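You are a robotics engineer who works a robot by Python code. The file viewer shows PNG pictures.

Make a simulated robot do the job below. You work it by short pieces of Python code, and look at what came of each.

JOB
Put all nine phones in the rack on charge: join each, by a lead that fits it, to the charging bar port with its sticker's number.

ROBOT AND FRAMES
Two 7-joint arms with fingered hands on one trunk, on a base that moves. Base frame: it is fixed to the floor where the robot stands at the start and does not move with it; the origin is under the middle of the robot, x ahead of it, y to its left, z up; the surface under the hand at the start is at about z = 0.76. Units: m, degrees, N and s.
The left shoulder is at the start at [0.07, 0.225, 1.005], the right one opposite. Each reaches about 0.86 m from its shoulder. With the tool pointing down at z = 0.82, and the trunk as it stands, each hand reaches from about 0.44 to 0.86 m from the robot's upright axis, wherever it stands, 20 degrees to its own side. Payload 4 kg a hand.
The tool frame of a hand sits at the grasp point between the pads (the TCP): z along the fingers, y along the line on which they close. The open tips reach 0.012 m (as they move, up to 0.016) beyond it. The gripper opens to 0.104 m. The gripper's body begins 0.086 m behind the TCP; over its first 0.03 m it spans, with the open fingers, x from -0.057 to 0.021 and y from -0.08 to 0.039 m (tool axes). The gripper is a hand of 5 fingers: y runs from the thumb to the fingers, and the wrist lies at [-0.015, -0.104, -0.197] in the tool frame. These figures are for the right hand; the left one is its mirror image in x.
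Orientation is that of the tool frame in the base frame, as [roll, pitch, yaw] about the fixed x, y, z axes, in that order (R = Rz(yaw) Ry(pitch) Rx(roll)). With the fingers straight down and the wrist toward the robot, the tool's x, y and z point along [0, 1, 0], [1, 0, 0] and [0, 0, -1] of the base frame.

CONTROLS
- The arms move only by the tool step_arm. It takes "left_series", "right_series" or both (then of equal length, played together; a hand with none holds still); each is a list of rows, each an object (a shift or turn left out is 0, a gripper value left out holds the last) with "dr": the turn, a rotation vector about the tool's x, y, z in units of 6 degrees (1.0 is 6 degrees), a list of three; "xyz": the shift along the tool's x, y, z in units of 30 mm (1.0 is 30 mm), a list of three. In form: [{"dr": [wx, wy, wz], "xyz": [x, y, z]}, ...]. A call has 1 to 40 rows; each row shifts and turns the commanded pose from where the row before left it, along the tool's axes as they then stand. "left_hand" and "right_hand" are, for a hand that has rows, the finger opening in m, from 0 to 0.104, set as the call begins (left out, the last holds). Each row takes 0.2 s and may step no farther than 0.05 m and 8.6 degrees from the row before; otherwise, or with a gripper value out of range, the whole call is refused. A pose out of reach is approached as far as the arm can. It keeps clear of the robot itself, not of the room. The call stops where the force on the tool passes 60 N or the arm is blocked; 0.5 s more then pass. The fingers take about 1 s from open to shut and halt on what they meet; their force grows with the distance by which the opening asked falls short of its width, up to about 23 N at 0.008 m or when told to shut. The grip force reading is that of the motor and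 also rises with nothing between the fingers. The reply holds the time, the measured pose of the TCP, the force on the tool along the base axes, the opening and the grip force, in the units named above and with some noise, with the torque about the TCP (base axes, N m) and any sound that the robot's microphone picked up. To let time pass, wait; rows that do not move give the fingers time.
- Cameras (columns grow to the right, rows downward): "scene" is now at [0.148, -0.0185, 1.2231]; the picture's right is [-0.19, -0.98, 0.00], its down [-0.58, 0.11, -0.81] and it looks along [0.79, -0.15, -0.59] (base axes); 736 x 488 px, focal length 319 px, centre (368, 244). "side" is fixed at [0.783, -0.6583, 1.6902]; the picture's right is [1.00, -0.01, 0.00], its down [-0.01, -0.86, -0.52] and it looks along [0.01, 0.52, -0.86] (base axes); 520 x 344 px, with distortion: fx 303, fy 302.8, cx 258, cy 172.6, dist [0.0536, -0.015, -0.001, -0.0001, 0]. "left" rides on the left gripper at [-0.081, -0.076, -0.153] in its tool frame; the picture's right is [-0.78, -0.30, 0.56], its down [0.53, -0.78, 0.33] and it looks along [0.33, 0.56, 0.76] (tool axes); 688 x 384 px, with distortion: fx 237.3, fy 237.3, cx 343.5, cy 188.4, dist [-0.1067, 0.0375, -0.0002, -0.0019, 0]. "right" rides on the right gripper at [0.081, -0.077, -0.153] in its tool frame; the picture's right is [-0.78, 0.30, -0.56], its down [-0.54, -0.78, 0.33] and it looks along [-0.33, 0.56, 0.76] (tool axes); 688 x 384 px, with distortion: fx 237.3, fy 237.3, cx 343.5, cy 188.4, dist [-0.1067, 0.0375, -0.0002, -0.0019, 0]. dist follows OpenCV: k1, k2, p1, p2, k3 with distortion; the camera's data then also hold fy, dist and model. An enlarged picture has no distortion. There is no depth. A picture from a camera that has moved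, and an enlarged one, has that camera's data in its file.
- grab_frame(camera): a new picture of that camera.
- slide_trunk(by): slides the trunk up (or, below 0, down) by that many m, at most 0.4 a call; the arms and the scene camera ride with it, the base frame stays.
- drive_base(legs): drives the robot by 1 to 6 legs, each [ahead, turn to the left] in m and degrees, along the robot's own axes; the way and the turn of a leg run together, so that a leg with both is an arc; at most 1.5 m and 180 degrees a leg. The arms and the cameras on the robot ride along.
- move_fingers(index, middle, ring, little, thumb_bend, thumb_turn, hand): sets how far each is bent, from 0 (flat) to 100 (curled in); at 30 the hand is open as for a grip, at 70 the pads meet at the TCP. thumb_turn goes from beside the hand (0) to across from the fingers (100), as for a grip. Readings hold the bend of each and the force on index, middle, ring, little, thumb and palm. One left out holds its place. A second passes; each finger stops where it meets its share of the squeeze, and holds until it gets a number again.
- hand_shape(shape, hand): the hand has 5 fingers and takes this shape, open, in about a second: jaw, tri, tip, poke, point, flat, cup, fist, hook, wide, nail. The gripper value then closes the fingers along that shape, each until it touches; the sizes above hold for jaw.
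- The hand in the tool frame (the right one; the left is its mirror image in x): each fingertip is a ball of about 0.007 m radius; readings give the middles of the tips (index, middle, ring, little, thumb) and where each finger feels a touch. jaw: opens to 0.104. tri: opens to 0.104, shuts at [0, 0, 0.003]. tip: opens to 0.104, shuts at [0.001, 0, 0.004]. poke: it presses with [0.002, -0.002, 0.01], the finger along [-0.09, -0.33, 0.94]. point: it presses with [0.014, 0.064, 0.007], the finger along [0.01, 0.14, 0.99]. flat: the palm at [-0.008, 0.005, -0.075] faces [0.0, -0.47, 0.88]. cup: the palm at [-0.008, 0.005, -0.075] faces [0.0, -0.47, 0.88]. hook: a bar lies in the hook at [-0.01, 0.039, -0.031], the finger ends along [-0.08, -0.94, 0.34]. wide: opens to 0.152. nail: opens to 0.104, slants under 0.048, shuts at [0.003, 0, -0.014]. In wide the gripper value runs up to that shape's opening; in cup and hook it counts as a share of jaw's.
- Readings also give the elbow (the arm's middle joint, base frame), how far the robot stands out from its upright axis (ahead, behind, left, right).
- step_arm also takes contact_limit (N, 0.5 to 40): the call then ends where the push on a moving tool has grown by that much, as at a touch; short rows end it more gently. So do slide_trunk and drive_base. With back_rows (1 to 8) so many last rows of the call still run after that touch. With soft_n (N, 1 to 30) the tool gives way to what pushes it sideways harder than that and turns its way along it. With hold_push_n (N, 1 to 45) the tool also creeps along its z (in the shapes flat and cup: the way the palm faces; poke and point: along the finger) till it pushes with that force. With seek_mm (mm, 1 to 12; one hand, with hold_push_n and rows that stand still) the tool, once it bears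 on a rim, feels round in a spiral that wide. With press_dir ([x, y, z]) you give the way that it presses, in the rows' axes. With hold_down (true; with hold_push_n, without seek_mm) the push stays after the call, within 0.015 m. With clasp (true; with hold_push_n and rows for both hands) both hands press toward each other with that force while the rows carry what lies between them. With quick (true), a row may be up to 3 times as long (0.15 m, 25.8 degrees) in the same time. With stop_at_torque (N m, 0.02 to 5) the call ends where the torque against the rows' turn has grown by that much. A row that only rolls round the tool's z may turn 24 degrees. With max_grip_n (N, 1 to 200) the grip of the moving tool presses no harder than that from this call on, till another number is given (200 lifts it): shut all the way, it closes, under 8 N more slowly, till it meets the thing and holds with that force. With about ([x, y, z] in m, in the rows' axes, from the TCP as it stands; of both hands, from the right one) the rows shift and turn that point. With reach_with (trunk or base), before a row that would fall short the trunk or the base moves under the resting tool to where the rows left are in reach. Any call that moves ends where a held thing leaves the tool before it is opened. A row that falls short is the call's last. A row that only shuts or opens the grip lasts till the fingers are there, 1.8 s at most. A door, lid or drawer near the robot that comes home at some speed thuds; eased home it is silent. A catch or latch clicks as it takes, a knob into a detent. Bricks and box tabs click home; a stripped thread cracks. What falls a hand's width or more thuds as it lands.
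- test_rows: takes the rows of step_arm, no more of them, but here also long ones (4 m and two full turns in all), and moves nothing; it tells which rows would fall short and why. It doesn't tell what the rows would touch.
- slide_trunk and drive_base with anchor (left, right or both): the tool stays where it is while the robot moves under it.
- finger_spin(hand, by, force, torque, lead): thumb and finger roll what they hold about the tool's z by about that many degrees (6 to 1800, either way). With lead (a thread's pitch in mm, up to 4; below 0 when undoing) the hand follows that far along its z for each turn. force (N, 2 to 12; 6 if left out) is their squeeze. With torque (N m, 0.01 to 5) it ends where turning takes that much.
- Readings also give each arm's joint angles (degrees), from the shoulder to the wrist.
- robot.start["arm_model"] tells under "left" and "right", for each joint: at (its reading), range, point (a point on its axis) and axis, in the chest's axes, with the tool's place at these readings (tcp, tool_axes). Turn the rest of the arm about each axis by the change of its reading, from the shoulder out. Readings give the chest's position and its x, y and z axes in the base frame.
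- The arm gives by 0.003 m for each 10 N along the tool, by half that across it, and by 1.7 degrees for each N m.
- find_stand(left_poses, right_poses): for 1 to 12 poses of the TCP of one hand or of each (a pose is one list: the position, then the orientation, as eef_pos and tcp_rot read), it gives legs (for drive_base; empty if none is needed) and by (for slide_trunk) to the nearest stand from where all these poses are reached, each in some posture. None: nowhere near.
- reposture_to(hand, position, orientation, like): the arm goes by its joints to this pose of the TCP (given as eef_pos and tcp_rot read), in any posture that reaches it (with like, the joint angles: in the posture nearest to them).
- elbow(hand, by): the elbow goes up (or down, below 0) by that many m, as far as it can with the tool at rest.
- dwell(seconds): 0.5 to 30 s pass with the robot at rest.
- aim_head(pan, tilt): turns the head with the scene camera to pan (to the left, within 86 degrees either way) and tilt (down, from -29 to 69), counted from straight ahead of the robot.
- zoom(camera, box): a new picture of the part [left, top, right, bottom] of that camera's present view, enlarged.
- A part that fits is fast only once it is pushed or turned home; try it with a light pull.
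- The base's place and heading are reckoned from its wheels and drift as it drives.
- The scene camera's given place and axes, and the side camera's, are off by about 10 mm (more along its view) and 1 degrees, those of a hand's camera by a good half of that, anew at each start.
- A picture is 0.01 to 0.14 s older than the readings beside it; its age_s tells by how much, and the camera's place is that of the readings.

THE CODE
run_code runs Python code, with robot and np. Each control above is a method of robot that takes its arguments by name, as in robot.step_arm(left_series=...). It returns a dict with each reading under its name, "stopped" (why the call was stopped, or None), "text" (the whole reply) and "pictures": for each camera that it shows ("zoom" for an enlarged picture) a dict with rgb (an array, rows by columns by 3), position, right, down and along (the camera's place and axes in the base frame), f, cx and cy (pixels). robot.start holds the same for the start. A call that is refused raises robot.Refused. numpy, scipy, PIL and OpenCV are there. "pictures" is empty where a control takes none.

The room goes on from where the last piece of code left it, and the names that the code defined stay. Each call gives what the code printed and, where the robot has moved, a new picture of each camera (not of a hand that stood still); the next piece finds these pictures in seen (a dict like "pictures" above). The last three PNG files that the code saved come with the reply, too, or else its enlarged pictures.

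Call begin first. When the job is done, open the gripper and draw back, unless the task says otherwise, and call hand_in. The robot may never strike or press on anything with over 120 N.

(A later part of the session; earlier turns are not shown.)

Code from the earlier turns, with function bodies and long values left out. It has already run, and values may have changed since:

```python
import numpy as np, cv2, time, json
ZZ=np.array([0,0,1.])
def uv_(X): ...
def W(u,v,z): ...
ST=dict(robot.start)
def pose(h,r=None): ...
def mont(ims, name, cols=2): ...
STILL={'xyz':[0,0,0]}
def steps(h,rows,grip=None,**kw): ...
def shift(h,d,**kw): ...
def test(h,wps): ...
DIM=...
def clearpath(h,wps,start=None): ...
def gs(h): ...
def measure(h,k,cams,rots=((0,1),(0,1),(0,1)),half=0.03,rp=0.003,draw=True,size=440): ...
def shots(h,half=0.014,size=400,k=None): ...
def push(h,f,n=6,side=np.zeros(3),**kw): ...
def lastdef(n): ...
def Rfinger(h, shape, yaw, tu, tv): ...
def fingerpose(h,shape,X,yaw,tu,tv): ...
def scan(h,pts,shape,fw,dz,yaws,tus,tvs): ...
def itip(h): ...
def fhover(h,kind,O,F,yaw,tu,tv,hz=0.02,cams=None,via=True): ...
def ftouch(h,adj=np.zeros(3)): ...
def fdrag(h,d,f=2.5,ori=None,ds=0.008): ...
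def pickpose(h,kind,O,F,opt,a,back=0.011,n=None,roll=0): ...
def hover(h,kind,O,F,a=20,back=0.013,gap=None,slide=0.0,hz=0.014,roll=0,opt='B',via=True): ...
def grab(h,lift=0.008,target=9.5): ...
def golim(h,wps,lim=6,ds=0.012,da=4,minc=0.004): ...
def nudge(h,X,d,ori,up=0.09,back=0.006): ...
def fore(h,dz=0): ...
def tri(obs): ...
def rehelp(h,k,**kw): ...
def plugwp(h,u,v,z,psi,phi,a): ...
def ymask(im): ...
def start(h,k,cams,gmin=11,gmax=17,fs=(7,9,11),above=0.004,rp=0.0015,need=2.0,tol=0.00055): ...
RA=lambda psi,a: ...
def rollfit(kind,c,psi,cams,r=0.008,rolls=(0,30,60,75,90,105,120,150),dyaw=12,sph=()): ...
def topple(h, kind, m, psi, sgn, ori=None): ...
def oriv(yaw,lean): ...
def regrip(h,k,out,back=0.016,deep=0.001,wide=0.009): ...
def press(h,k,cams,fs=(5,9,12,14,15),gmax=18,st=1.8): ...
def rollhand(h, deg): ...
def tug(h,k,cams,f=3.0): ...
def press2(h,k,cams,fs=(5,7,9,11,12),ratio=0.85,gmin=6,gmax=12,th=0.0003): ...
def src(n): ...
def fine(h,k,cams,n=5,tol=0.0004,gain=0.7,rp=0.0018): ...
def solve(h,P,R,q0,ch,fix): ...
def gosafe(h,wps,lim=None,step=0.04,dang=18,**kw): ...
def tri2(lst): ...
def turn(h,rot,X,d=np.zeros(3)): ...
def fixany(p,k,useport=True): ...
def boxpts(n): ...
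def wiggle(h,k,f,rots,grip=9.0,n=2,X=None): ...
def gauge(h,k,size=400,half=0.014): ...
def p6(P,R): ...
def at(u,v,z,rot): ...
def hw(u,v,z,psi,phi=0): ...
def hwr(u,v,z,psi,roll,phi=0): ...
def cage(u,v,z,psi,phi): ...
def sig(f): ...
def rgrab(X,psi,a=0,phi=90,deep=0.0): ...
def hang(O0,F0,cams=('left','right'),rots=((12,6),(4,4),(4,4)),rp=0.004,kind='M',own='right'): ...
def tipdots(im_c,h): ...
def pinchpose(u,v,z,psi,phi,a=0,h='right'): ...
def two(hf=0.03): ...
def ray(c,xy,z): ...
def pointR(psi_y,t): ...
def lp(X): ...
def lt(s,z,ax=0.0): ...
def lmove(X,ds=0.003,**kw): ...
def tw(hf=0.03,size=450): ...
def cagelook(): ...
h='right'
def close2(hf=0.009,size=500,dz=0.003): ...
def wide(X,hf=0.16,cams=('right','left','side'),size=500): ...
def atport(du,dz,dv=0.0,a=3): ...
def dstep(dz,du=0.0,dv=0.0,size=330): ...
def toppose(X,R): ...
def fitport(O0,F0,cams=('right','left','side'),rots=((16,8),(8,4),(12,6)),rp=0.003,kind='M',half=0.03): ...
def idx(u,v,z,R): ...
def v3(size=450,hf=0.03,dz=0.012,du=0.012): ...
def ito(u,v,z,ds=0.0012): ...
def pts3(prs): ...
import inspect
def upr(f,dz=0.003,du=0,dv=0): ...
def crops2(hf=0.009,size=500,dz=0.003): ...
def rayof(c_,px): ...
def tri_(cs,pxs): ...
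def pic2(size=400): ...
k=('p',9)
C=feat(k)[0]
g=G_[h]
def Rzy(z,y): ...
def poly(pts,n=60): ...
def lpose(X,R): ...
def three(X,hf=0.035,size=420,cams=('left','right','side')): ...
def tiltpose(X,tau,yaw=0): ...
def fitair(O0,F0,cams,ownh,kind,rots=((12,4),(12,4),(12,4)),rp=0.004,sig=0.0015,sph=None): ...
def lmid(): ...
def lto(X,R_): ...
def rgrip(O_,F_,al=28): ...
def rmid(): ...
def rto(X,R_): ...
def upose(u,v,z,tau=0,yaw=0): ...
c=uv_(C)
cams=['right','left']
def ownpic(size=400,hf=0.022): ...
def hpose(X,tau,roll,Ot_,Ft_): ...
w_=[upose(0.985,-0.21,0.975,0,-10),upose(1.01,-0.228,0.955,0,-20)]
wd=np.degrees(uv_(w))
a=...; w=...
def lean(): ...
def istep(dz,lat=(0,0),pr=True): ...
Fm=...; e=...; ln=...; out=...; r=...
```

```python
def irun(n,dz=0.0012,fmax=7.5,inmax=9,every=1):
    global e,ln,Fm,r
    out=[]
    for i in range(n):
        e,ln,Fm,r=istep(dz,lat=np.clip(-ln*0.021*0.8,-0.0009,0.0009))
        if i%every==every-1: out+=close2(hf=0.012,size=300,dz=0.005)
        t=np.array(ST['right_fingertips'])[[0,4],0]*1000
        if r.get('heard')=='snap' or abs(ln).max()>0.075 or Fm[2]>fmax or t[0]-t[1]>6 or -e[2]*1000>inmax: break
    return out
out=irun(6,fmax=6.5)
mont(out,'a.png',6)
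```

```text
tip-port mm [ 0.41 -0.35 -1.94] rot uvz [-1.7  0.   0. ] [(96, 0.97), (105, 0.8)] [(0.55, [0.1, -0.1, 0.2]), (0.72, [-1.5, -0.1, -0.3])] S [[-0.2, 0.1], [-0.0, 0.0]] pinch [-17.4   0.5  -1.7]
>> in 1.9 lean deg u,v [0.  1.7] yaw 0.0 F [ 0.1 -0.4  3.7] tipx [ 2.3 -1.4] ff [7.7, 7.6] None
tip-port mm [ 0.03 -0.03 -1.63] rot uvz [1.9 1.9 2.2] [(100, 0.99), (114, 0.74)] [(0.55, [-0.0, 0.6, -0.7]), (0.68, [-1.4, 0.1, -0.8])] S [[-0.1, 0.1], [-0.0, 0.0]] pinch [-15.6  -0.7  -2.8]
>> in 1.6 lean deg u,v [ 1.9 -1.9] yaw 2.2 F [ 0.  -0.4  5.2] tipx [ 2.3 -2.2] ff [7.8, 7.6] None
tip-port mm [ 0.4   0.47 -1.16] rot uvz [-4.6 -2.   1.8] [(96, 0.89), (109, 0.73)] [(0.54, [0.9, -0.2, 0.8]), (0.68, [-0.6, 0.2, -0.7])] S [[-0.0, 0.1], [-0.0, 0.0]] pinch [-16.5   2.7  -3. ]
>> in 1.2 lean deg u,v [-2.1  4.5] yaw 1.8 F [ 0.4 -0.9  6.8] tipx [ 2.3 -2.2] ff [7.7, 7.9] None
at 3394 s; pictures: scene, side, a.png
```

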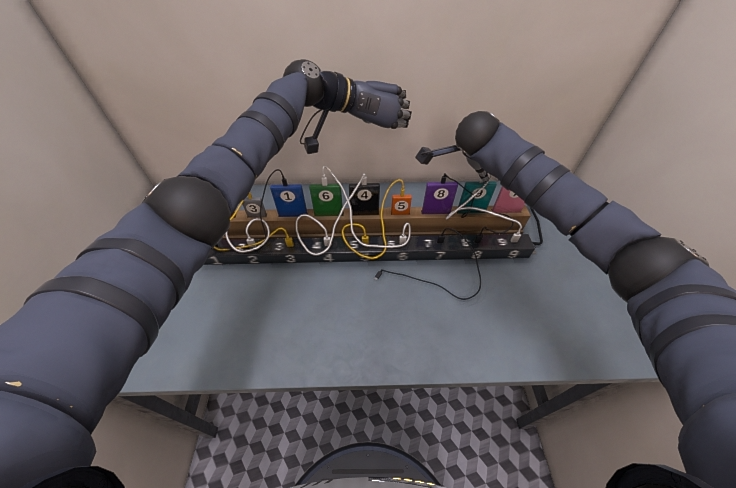

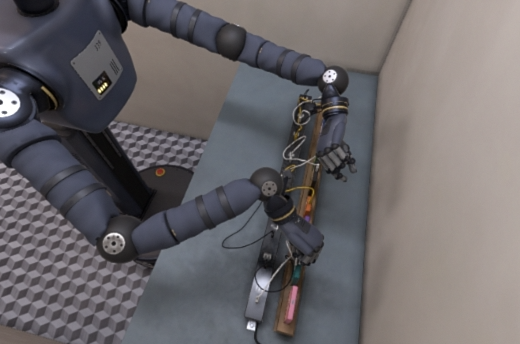

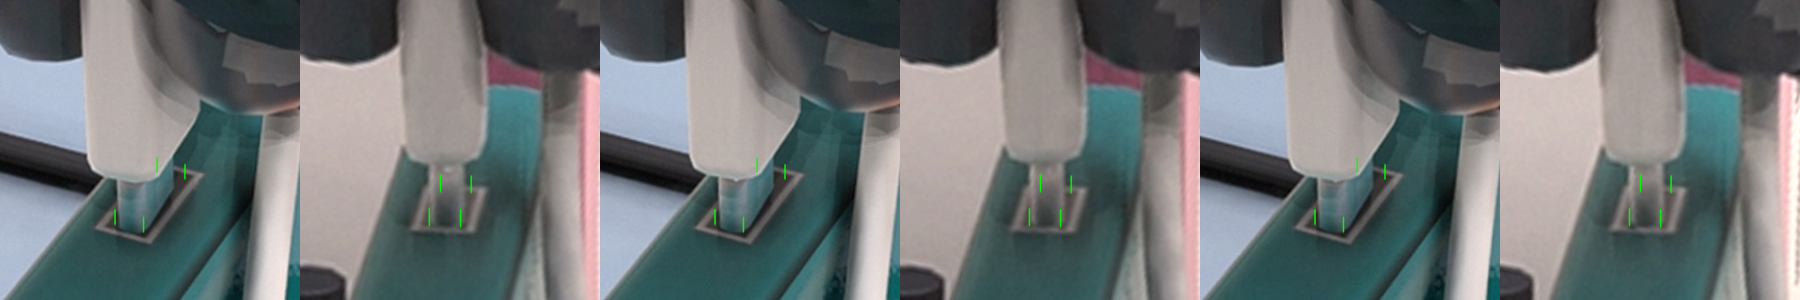

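```python
mont(close2(hf=0.008,size=700,dz=0.003),'a.png',2); gs(h)
```

```text
gap 0.0 motor 5.5 ff [7.7, 0.1, 0.0, 0.1, 7.9] tips [0.0023, 0.0058, 0.0052] [-0.0022, -0.0098, 0.0041] touch ([0.0006, 0.0023, 0.0047], [-0.0008, -0.0039, 0.0037]) F [0.4, -1.1, 6.4] z 0.941
at 3394 s; pictures: a.png
```

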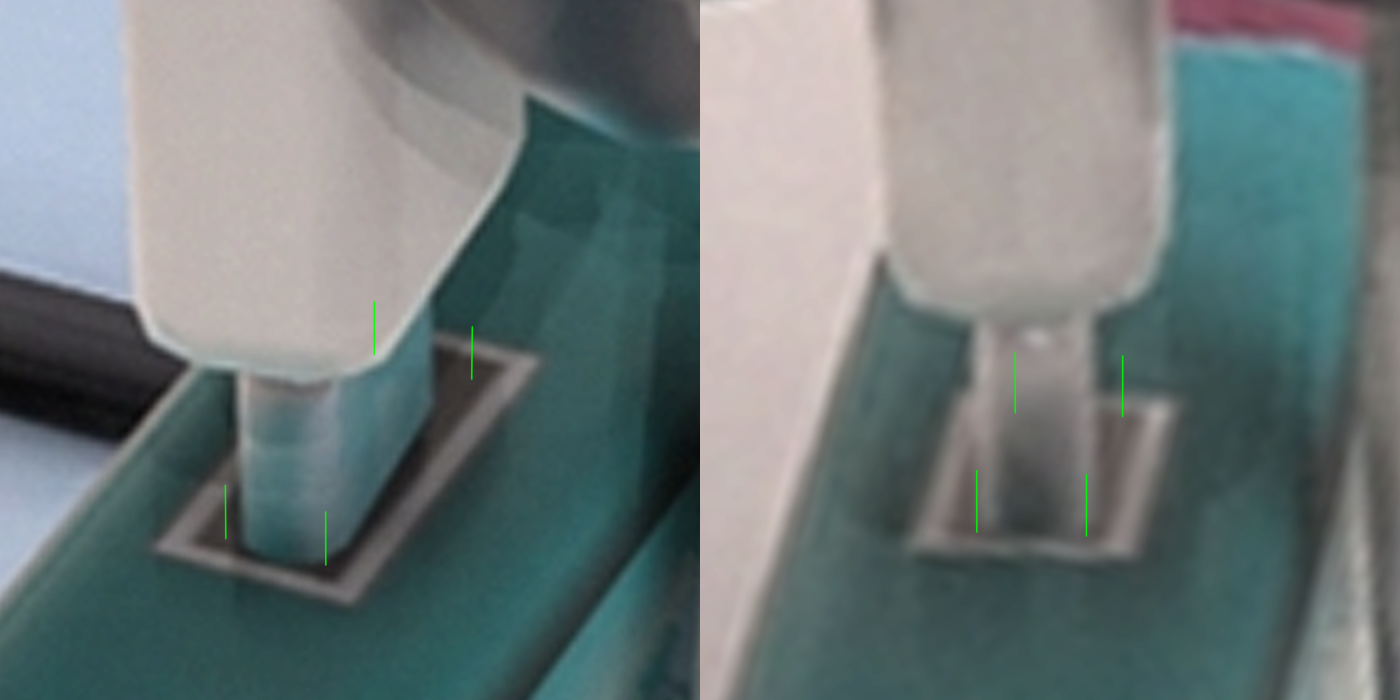

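```python
shift(h,ZZ*0.001,ds=0.0006); turn(h,(0,0,-6.5),C+ZZ*0.015); r=steps(h,[STILL]*2); print(np.round(uv_(r['right_mean force']),1))
a=close2(hf=0.009,size=450,dz=0.004)
e,ln,Fm,r=istep(0.0012)
mont(a+close2(hf=0.009,size=450,dz=0.004),'a.png',4)
```

```text
[ 0.3 -0.5  5.5]
tip-port mm [ 0.61 -0.04 -1.47] rot uvz [-5.4  0.4 -3. ] [(101, 0.74), (109, 0.57)] [(0.57, [2.8, 1.2, -0.3]), (0.78, [0.8, 0.3, -0.7])] S [[0.0, -0.0], [0.0, -0.0]] pinch [-15.1   1.4  -2.7]
>> in 1.5 lean deg u,v [0.5 5.4] yaw -3.0 F [ 0.5 -1.1  6.8] tipx [ 2.3 -2.2] ff [7.9, 8.2] None
at 3398 s; pictures: scene, right, side, a.png
```

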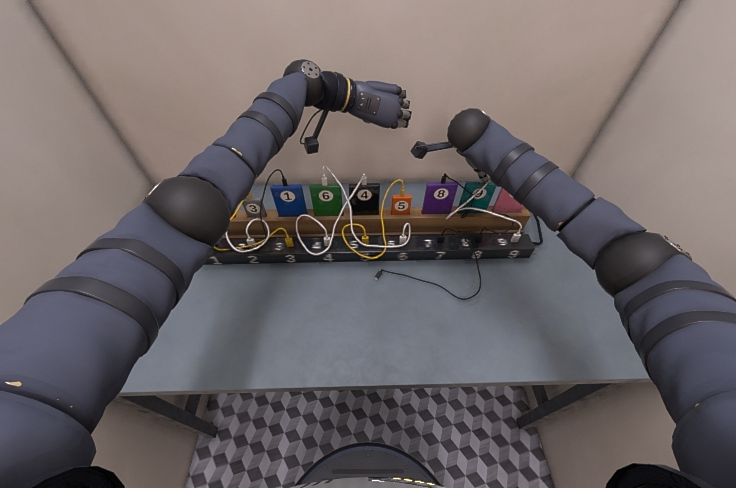

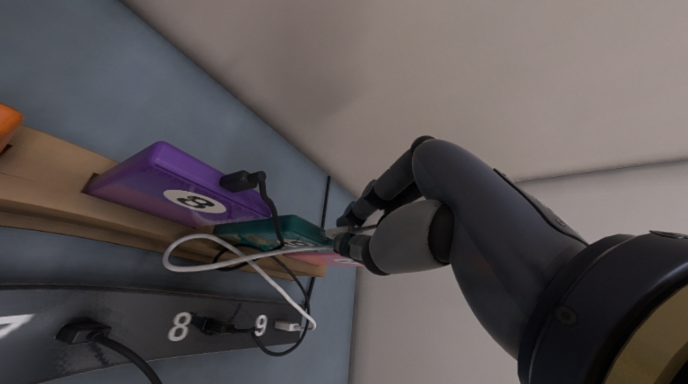

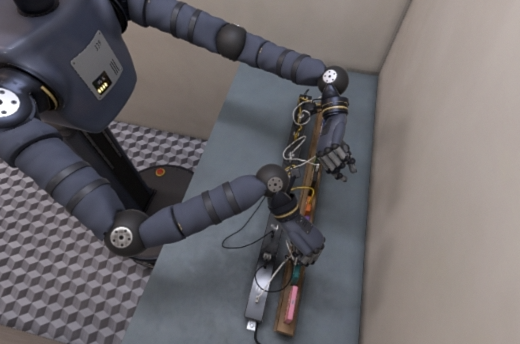

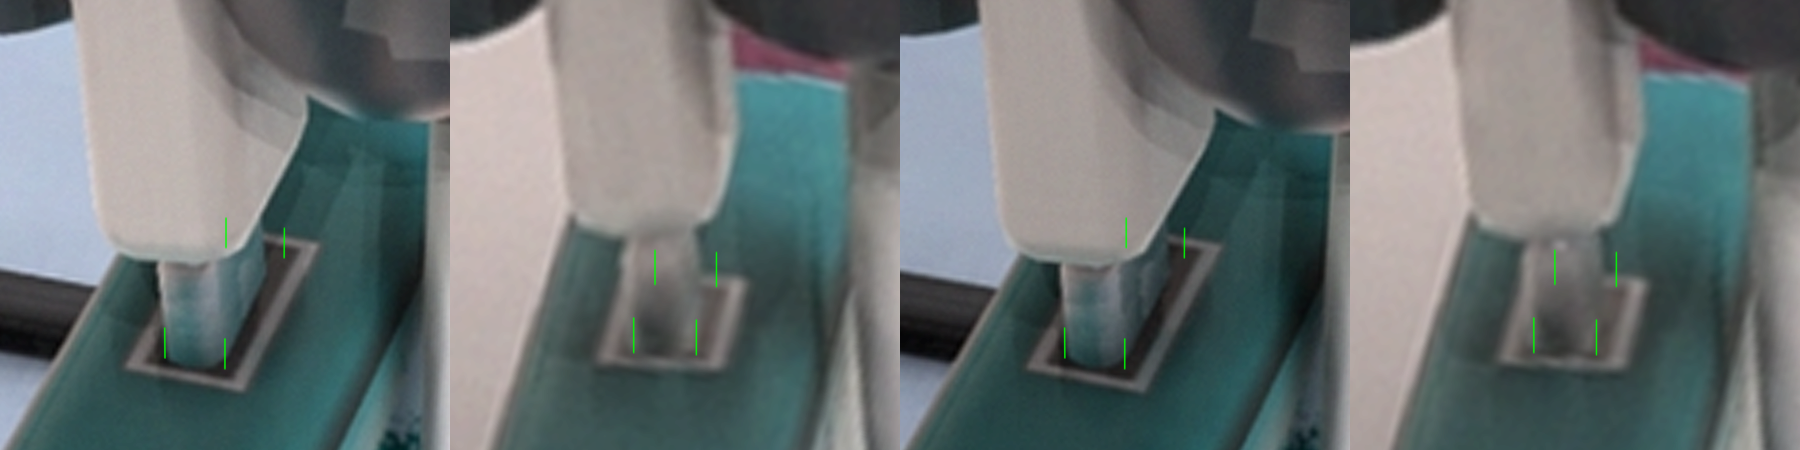

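```python
s=src('wiggle'); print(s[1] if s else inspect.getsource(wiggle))
out=[]
for i in range(4):
    shift(h,ZZ*0.0013+W(-0.0003,-0.0004,0)*(i<2),ds=0.0006); r=steps(h,[STILL]*3); Fm=uv_(r['right_mean force']); print(np.round(Fm,1),np.round(np.array(ST['right_fingertips'])[[0,4],0]*1000,1))
    out+=close2(hf=0.010,size=400,dz=0.004)
    if Fm[2]<2.0: break
e,ln,yw=lean()
mont(out,'a.png',4)
```

```text
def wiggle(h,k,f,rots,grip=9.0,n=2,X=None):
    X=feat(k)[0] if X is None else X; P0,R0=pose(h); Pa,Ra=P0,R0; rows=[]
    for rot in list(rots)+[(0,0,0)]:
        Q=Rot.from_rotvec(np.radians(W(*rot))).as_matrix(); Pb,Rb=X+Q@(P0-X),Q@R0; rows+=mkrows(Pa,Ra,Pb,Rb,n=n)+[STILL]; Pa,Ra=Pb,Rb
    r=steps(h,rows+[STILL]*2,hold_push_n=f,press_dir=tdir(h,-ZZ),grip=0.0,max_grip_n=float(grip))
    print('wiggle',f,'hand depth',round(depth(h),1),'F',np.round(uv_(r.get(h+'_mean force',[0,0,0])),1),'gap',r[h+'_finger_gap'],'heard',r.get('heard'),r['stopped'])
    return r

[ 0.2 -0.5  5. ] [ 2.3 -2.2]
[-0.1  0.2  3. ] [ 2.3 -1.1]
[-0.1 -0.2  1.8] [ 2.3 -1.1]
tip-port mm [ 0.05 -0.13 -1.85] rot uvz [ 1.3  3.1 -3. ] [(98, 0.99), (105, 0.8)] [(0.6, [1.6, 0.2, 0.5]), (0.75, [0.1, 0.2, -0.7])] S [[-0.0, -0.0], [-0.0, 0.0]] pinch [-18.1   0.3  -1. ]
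at 3403 s; pictures: scene, side, a.png
```

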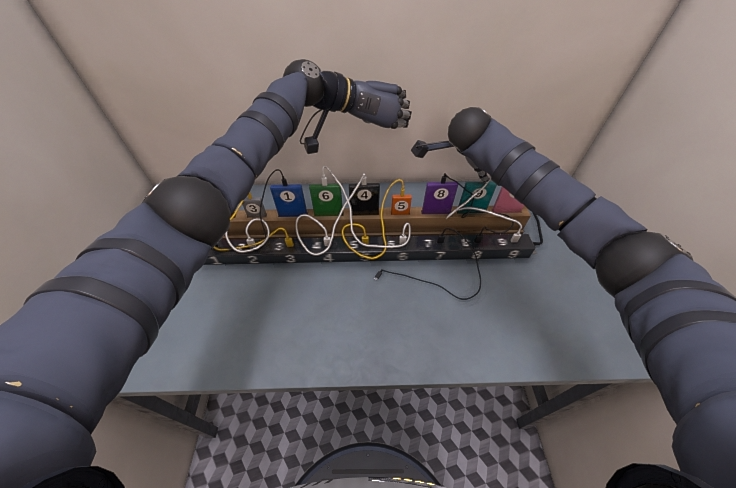

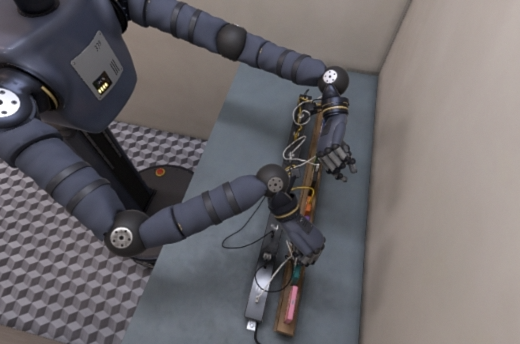

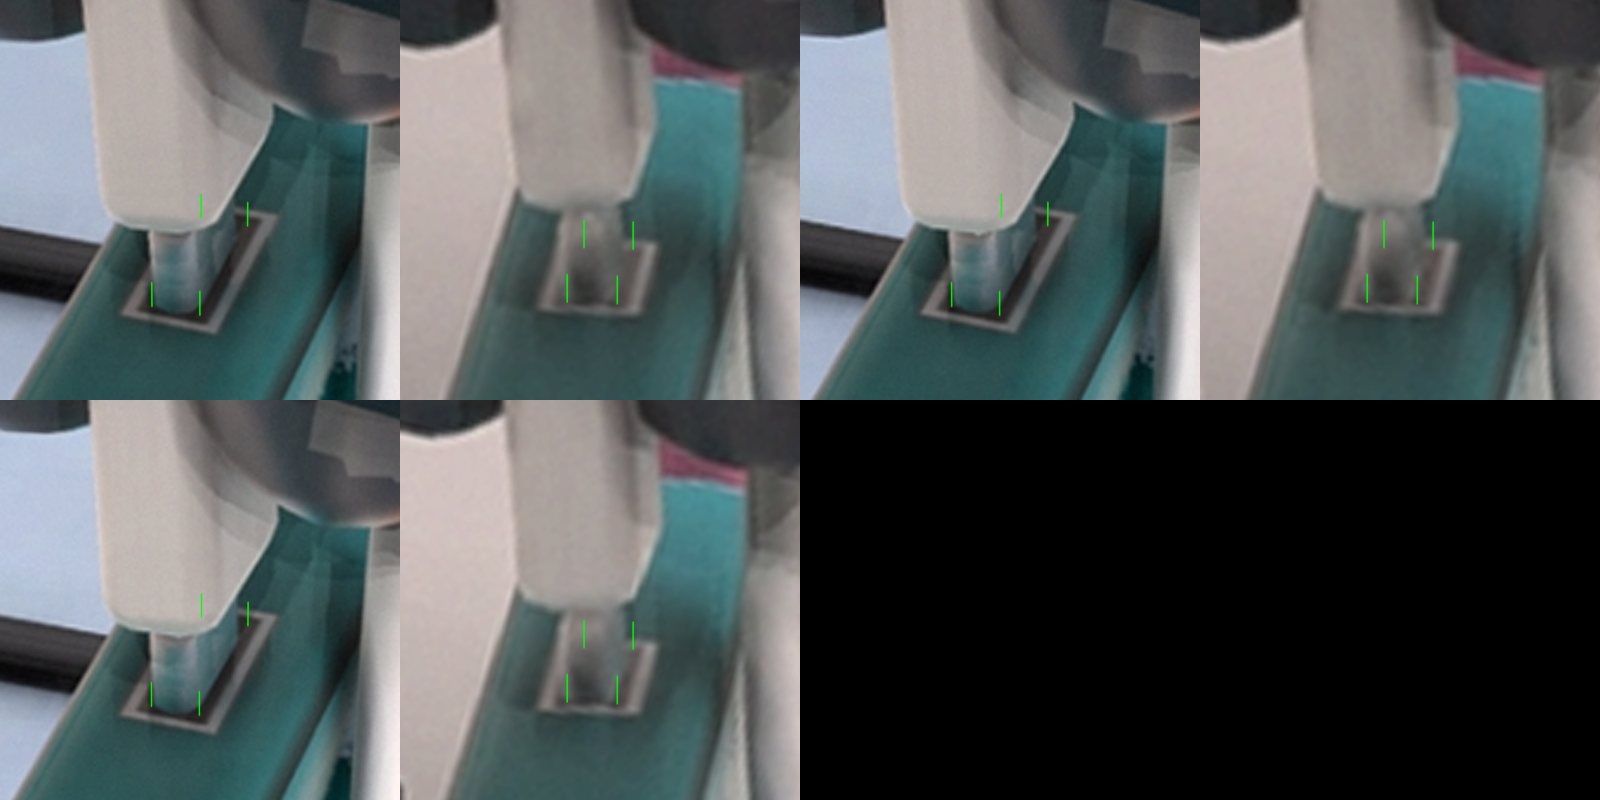

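```python
out=[]
e,ln,Fm,r=istep(0.0,lat=(-0.0011,0.0002))
e,ln,Fm,r=istep(0.0014,lat=(np.clip(-ln[0]*0.021*0.7,-0.0007,0.0007)-0.0002,np.clip(-ln[1]*0.021*0.4,-0.0004,0.0004)))
e,ln,Fm,r=istep(0.0014,lat=(np.clip(-ln[0]*0.021*0.7,-0.0007,0.0007)-0.0002,np.clip(-ln[1]*0.021*0.4,-0.0004,0.0004))); out+=close2(hf=0.012,size=400,dz=0.005)
for rot in ((3,0,0),(-6,0,0),(3,0,0)):
    turn(h,rot,C); r=steps(h,[STILL]*2); e,ln,yw=lean(); print('   rock',rot,np.round(uv_(r['right_mean force']),1),r.get('heard'))
    if -e[2]>0.003: break
out+=close2(hf=0.012,size=400,dz=0.005)
mont(out,'a.png',4)
```

```text
tip-port mm [-0.26  0.88 -1.42] rot uvz [ 3.1  3.  -2.4] [(98, 0.99), (103, 0.83)] [(0.58, [3.0, 0.8, 0.3]), (0.77, [1.6, 0.4, -0.8])] S [[0.0, -0.0], [0.0, -0.0]] pinch [-17.3  -0.6  -1.9]
>> in 1.4 lean deg u,v [ 3.  -3.2] yaw -2.4 F [ 0.1 -0.2  2.4] tipx [ 2.3 -1.1] ff [8.0, 8.0] None
tip-port mm [-0.23  0.91 -1.38] rot uvz [ 3.   1.5 -2.9] [(98, 0.98), (106, 0.87)] [(0.55, [2.4, 0.2, 0.8]), (0.77, [1.7, 0.4, -0.8])] S [[-0.1, -0.0], [-0.0, -0.0]] pinch [-17.7  -0.3  -1.1]
>> in 1.4 lean deg u,v [ 1.4 -3. ] yaw -2.9 F [ 0.3 -0.4  3.8] tipx [ 2.3 -1.1] ff [8.4, 8.0] None
tip-port mm [-0.26  0.77 -1.5 ] rot uvz [ 3.1  0.7 -1.5] [(92, 0.91), (106, 0.68)] [(0.57, [3.1, 0.9, 0.2]), (0.75, [1.7, 0.4, -0.8])] S [[0.0, -0.0], [0.0, -0.0]] pinch [-17.2  -1.8  -0.8]
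>> in 1.5 lean deg u,v [ 0.6 -3.1] yaw -1.5 F [ 0.5 -0.5  5. ] tipx [ 2.3 -2.1] ff [8.5, 8.0] None
tip-port mm [-0.04  0.8  -1.8 ] rot uvz [ 6.5 -0.5 -2.7] [(94, 0.94), (106, 0.87)] [(0.54, [2.7, 0.4, 0.7]), (0.73, [2.0, 0.4, -0.6])] S [[-0.1, -0.0], [-0.0, -0.0]] pinch [-17.6  -1.2  -0.4]
   rock (3, 0, 0) [ 0.9 -0.9  5.3] None
tip-port mm [-0.3   1.18 -1.59] rot uvz [-0.1  1.2 -1.1] [(102, 0.92), (108, 0.71)] [(0.57, [3.8, 0.9, 0.6]), (0.78, [1.9, 0.4, -0.5])] S [[0.0, -0.0], [0.0, -0.0]] pinch [-17.6  -0.8  -1.9]
   rock (-6, 0, 0) [ 0.1 -0.   5.1] None
tip-port mm [-0.24  1.08 -1.84] rot uvz [ 2.7 -0.1 -1.6] [(98, 0.96), (111, 0.84)] [(0.54, [3.7, 0.6, 1.0]), (0.73, [1.9, 0.4, -0.6])] S [[-0.1, -0.0], [-0.0, -0.0]] pinch [-17.   -0.8  -2.5]
   rock (3, 0, 0) [ 0.3 -0.3  4.3] None
at 3414 s; pictures: scene, side, a.png
```

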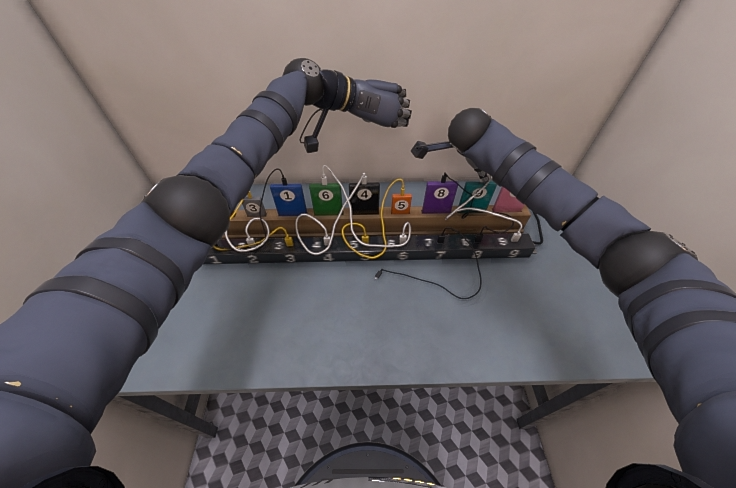

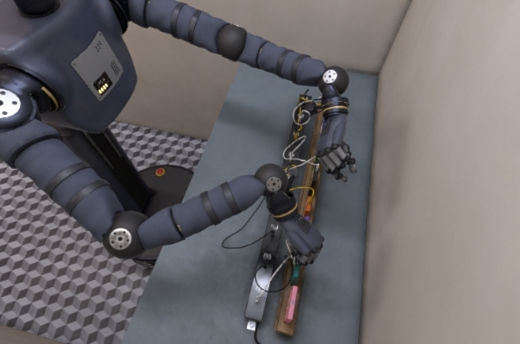

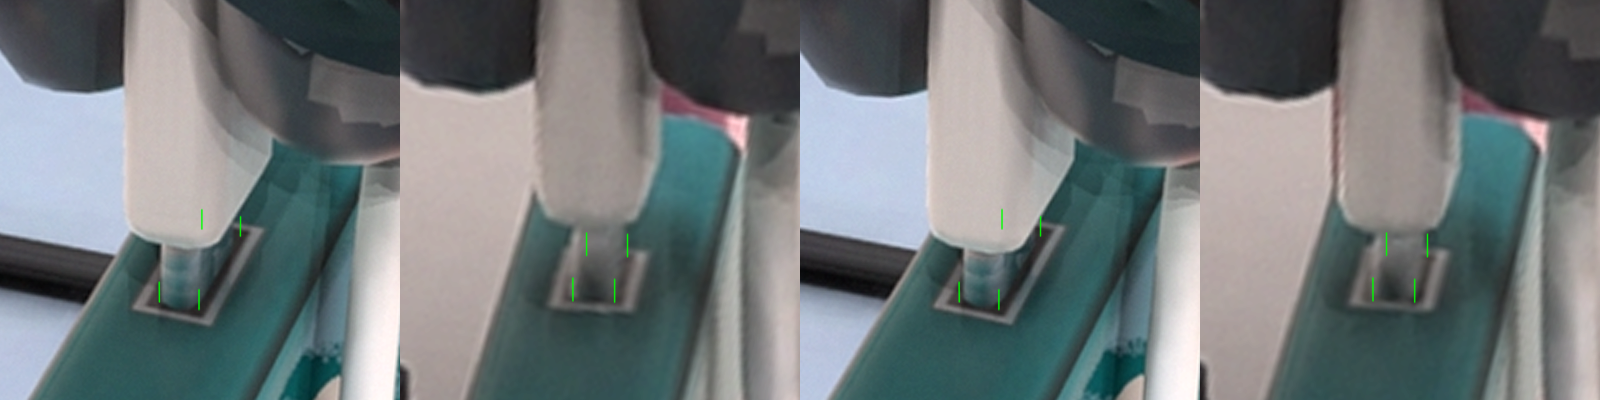

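```python
e,ln,Fm,r=istep(0.0)
ims=close2(hf=0.012,size=600,dz=0.005)
ims+=close2(hf=0.035,size=600,dz=0.02)
mont(ims,'a.png',2)
print(ST['right_fingertips'],ST['right_finger_gap'],ST['right_grip_force'])
print(uv_(pose('right')[0]),np.round(uv_(pose('right')[1][:,2]),2),np.round(uv_(pose('right')[1][:,1]),2))
```

```text
tip-port mm [-0.2   1.03 -1.76] rot uvz [ 2.7 -0.1 -1.4] [(99, 0.96), (111, 0.88)] [(0.55, [3.6, 0.5, 1.1]), (0.72, [1.9, 0.4, -0.6])] S [[-0.1, -0.1], [-0.0, -0.0]] pinch [-17.   -0.8  -2.5]
>> in 1.8 lean deg u,v [-0.1 -2.7] yaw -1.4 F [ 0.9 -0.4  4.1] tipx [ 2.3 -1.6] ff [8.4, 7.8] None
[[0.0023, 0.0058, 0.0052], [-0.009, -0.0019, -0.0574], [-0.025, -0.0052, -0.0641], [-0.0368, -0.0057, -0.0689], [-0.0016, -0.0102, 0.0036]] 0.0 4.6
[ 0.975  -0.2268  0.9404] [-0.02 -0.44 -0.9 ] [ 0.97 -0.24  0.1 ]
at 3415 s; pictures: scene, side, a.png
```

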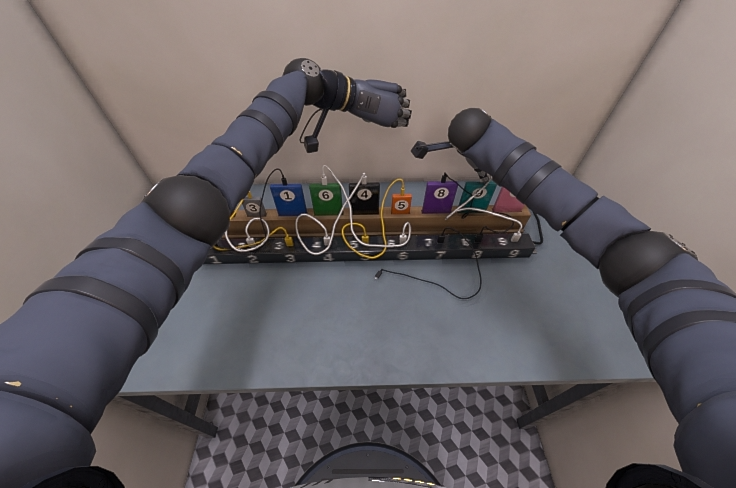

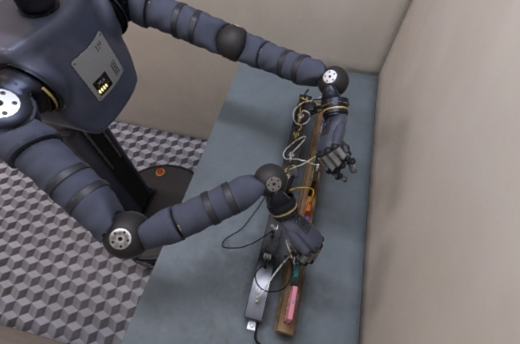

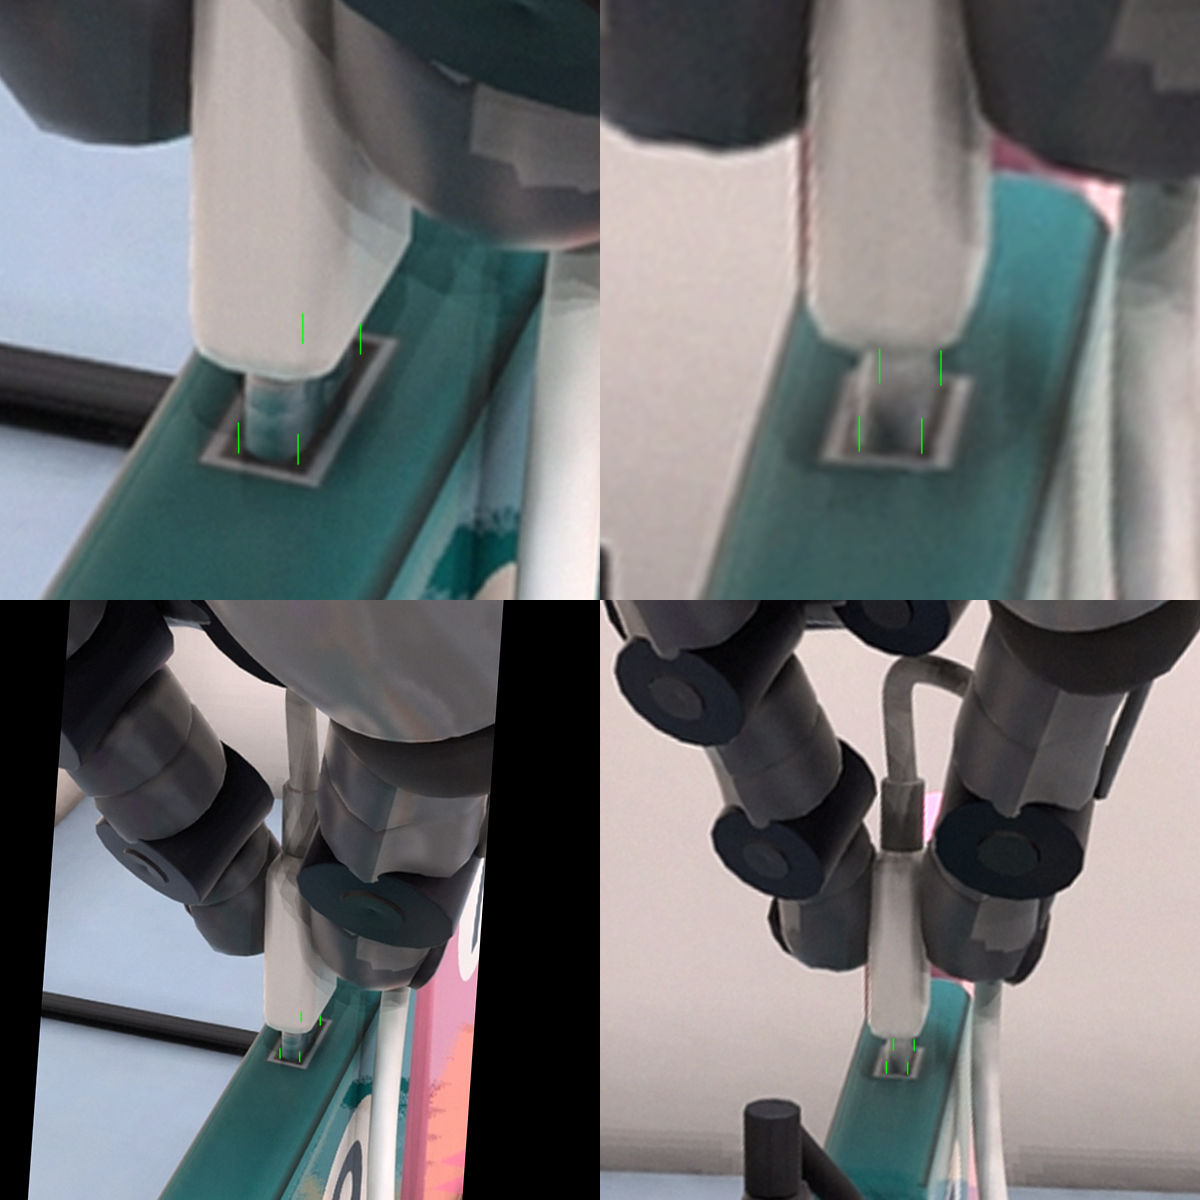

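```python
out=irun(4,dz=0.0009,fmax=7.5)
mont(out,'a.png',4)
```

```text
tip-port mm [-0.29  1.31 -1.63] rot uvz [ 1.1  0.8 -1.1] [(98, 0.97), (110, 0.75)] [(0.56, [3.4, 1.0, 0.2]), (0.75, [1.9, 0.4, -0.6])] S [[0.0, -0.0], [0.0, -0.0]] pinch [-15.9  -0.8  -2.3]
>> in 1.6 lean deg u,v [ 0.8 -1.1] yaw -1.1 F [ 0.3 -0.5  5.2] tipx [ 2.3 -1.6] ff [8.1, 8.0] None
tip-port mm [-0.24  0.95 -1.8 ] rot uvz [ 0.1 -0.1 -1. ] [(96, 0.96), (108, 0.84)] [(0.55, [3.8, 0.7, 0.9]), (0.72, [1.9, 0.4, -0.5])] S [[-0.0, 0.0], [-0.0, 0.0]] pinch [-16.2   0.4  -1.4]
>> in 1.8 lean deg u,v [-0.1 -0.1] yaw -1.0 F [ 0.7 -0.8  6.2] tipx [ 2.3 -1.9] ff [8.6, 7.9] None
tip-port mm [ 0.21  1.38 -1.06] rot uvz [-2.7 -1.5 -3.7] [(92, 0.93), (103, 0.6)] ['cached', (0.75, [1.9, 0.3, -0.4])] S [[-0.1, 0.1], [-0.0, 0.0]] pinch [-15.    0.5  -2.6]
>> in 1.1 lean deg u,v [-1.4  2.8] yaw -3.7 F [ 0.7 -0.7  7.2] tipx [ 2.3 -1.9] ff [8.5, 8.0] None
tip-port mm [-0.24  1.3  -1.94] rot uvz [ 2.2  0.6 -0.7] [(96, 0.96), (108, 0.71)] [(0.55, [3.1, 0.6, 0.7]), (0.74, [1.8, 0.4, -0.5])] S [[-0.0, -0.0], [-0.0, -0.0]] pinch [-15.6  -0.8  -1.9]
>> in 1.9 lean deg u,v [ 0.6 -2.2] yaw -0.7 F [ 0.4 -0.7  7.7] tipx [ 2.3 -1.9] ff [8.4, 8.1] None
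at 3420 s; pictures: scene, side, a.png
```

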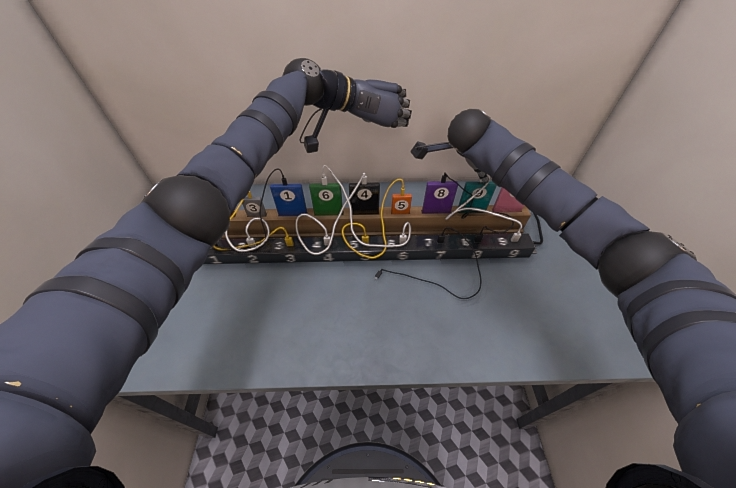

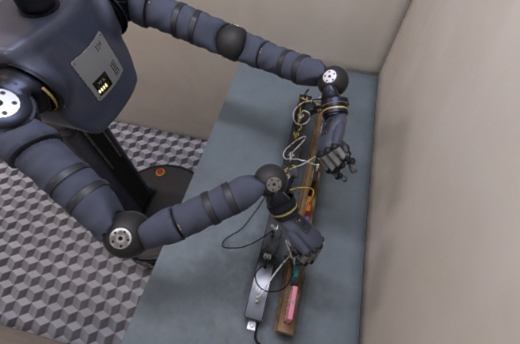

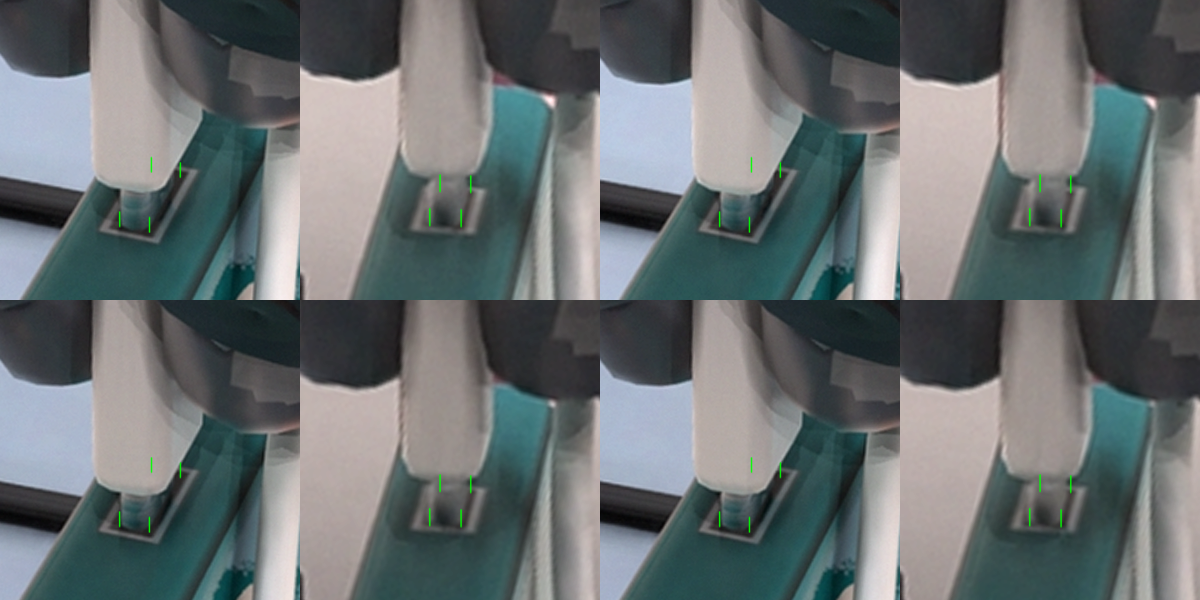

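```python
print(DIM['C'])
out=[]
for i in range(4):
    e,ln,Fm,r=istep(0.0009,lat=(float(np.clip(-ln[0]*0.021*0.8,-0.0007,0.0007)),0))
    out+=close2(hf=0.012,size=300,dz=0.005)
    t=np.array(ST['right_fingertips'])[[0,4],0]*1000
    if r.get('heard')=='snap' or Fm[2]>10.3 or t[0]-t[1]>6 or abs(ln[0])>0.06: break
mont(out,'a.png',4)
```

```text
{'L': 0.0218, 'W': 0.0116, 'T': 0.0059, 'r': 0.0014, 'ls': 0.0065, 'ws': 0.0082, 'ts': 0.0025, 'rs': 0.00115}
tip-port mm [-0.34  1.54 -1.85] rot uvz [ 1.9  1.1 -0.3] [(95, 0.97), (106, 0.72)] ['cached', (0.73, [1.8, 0.3, -0.4])] S [[0.0, -0.0], [0.0, -0.0]] pinch [-15.4  -0.6  -1.9]
>> in 1.8 lean deg u,v [ 1.1 -1.9] yaw -0.3 F [ 0.5 -0.8  7.9] tipx [ 2.3 -1.9] ff [8.3, 8.1] None
tip-port mm [-0.47  1.64 -2.2 ] rot uvz [3.  0.6 0.5] [(99, 0.93), (111, 0.77)] [(0.47, [3.1, 0.3, 1.1]), (0.55, [1.8, 0.3, -0.4])] S [[0.1, -0.1], [0.0, -0.1]] pinch [-15.5   0.5  -3. ]
>> in 2.2 lean deg u,v [ 0.6 -3. ] yaw 0.5 F [ 0.5 -0.6  9.2] tipx [ 2.3 -2.7] ff [8.7, 8.2] None
tip-port mm [-0.36  1.65 -2.4 ] rot uvz [2.8 1.2 0.9] [(99, 0.92), (112, 0.76)] [(0.46, [3.1, 0.3, 1.1]), 'cached'] S [[0.1, -0.1], [0.0, -0.0]] pinch [-15.5   0.3  -3. ]
>> in 2.4 lean deg u,v [ 1.2 -2.7] yaw 0.9 F [ 0.7 -1.3  9.4] tipx [ 2.3 -2.7] ff [8.6, 8.3] None
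tip-port mm [-0.19  0.8  -6.12] rot uvz [ 3.  -0.   0.2] [(97, 0.82), (105, 0.65)] [(0.4, [3.8, 0.8, 0.8]), 'cached'] S [[-0.2, -0.0], [-0.0, 0.0]] pinch [-16.6  -2.3  -2.4]
>> in 6.1 lean deg u,v [-0. -3.] yaw 0.2 F [ 0.7 -0.5  7. ] tipx [ 2.3 -2.7] ff [8.9, 7.9] None
at 3426 s; pictures: scene, right, side, a.png
```

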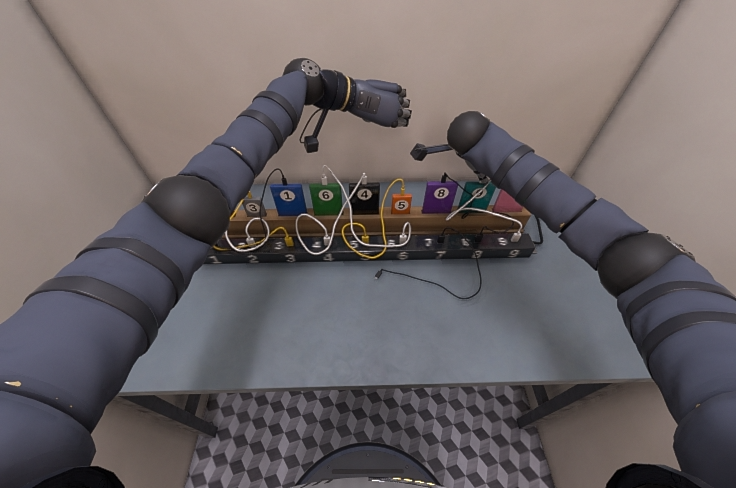

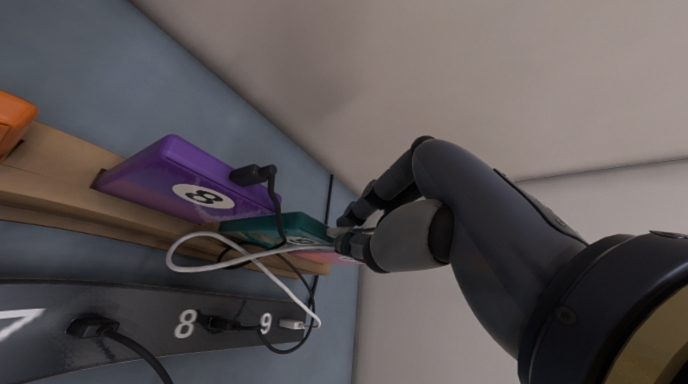

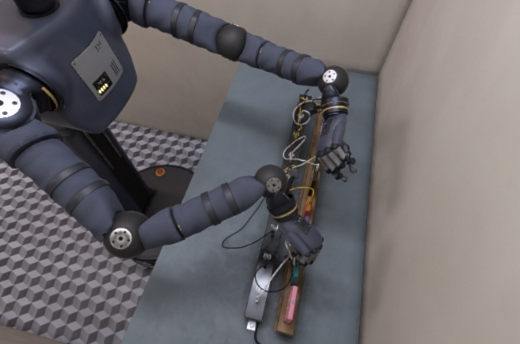

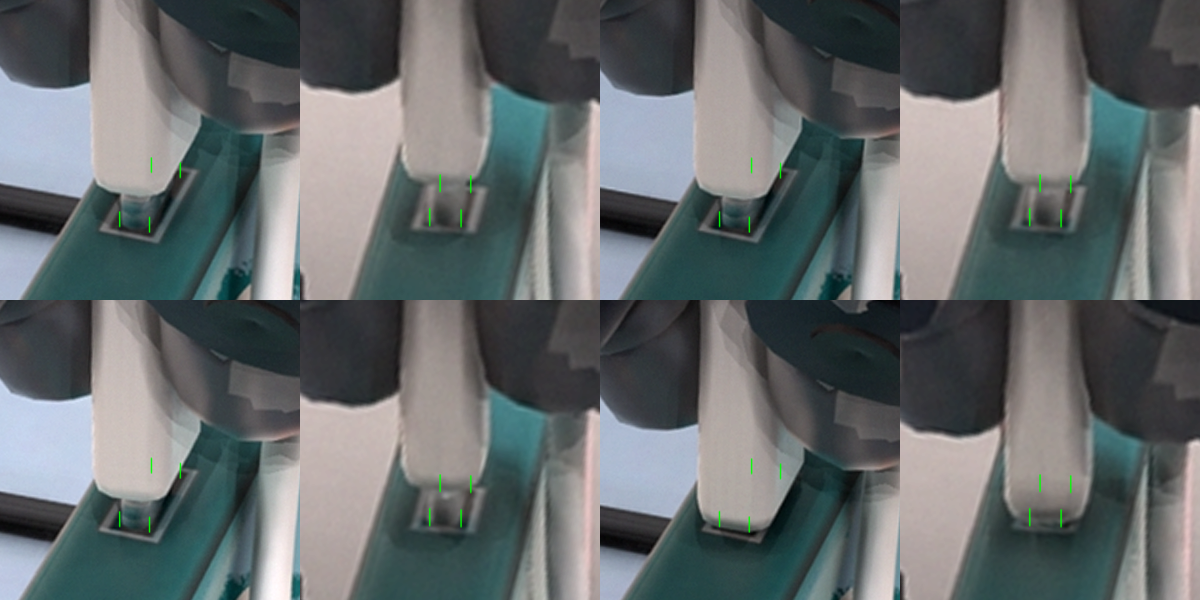

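```python
r=push(h,9,n=5,max_grip_n=8)
out=close2(hf=0.012,size=450,dz=0.005)
r=push(h,12,n=6,max_grip_n=10)
e,ln,yw=lean(); print(-e[2]*1000,np.degrees(ln),yw)
out+=close2(hf=0.012,size=450,dz=0.005)
mont(out,'a.png',2)
print(ST['right_fingertips'])
```

```text
push 9 hand depth 8.3 F [ 0.8 -0.2  8. ] gap 0.0 grip 8.1 heard None
push 12 hand depth 12.8 F [1.7 1.3 8.6] gap 0.0 grip 10.0 heard None
tip-port mm [  4.43   1.67 -10.98] rot uvz [ 3.4 -5.6  5.6] [(77, 0.38), (95, 0.33)] ['none', (0.43, [-1.9, -1.4, 3.5])] S [[0.1, -1.1], [-0.0, -0.1]] pinch [-16.2  -4.3   1.1]
10.984858223571091 [-5.448  -3.6389] 5.620338195497812
[[0.0023, 0.0045, 0.0034], [-0.0086, -0.0025, -0.0592], [-0.0255, -0.0038, -0.0664], [-0.0369, -0.0064, -0.0697], [-0.0074, -0.0086, 0.0029]]
at 3428 s; pictures: scene, right, side, a.png
```

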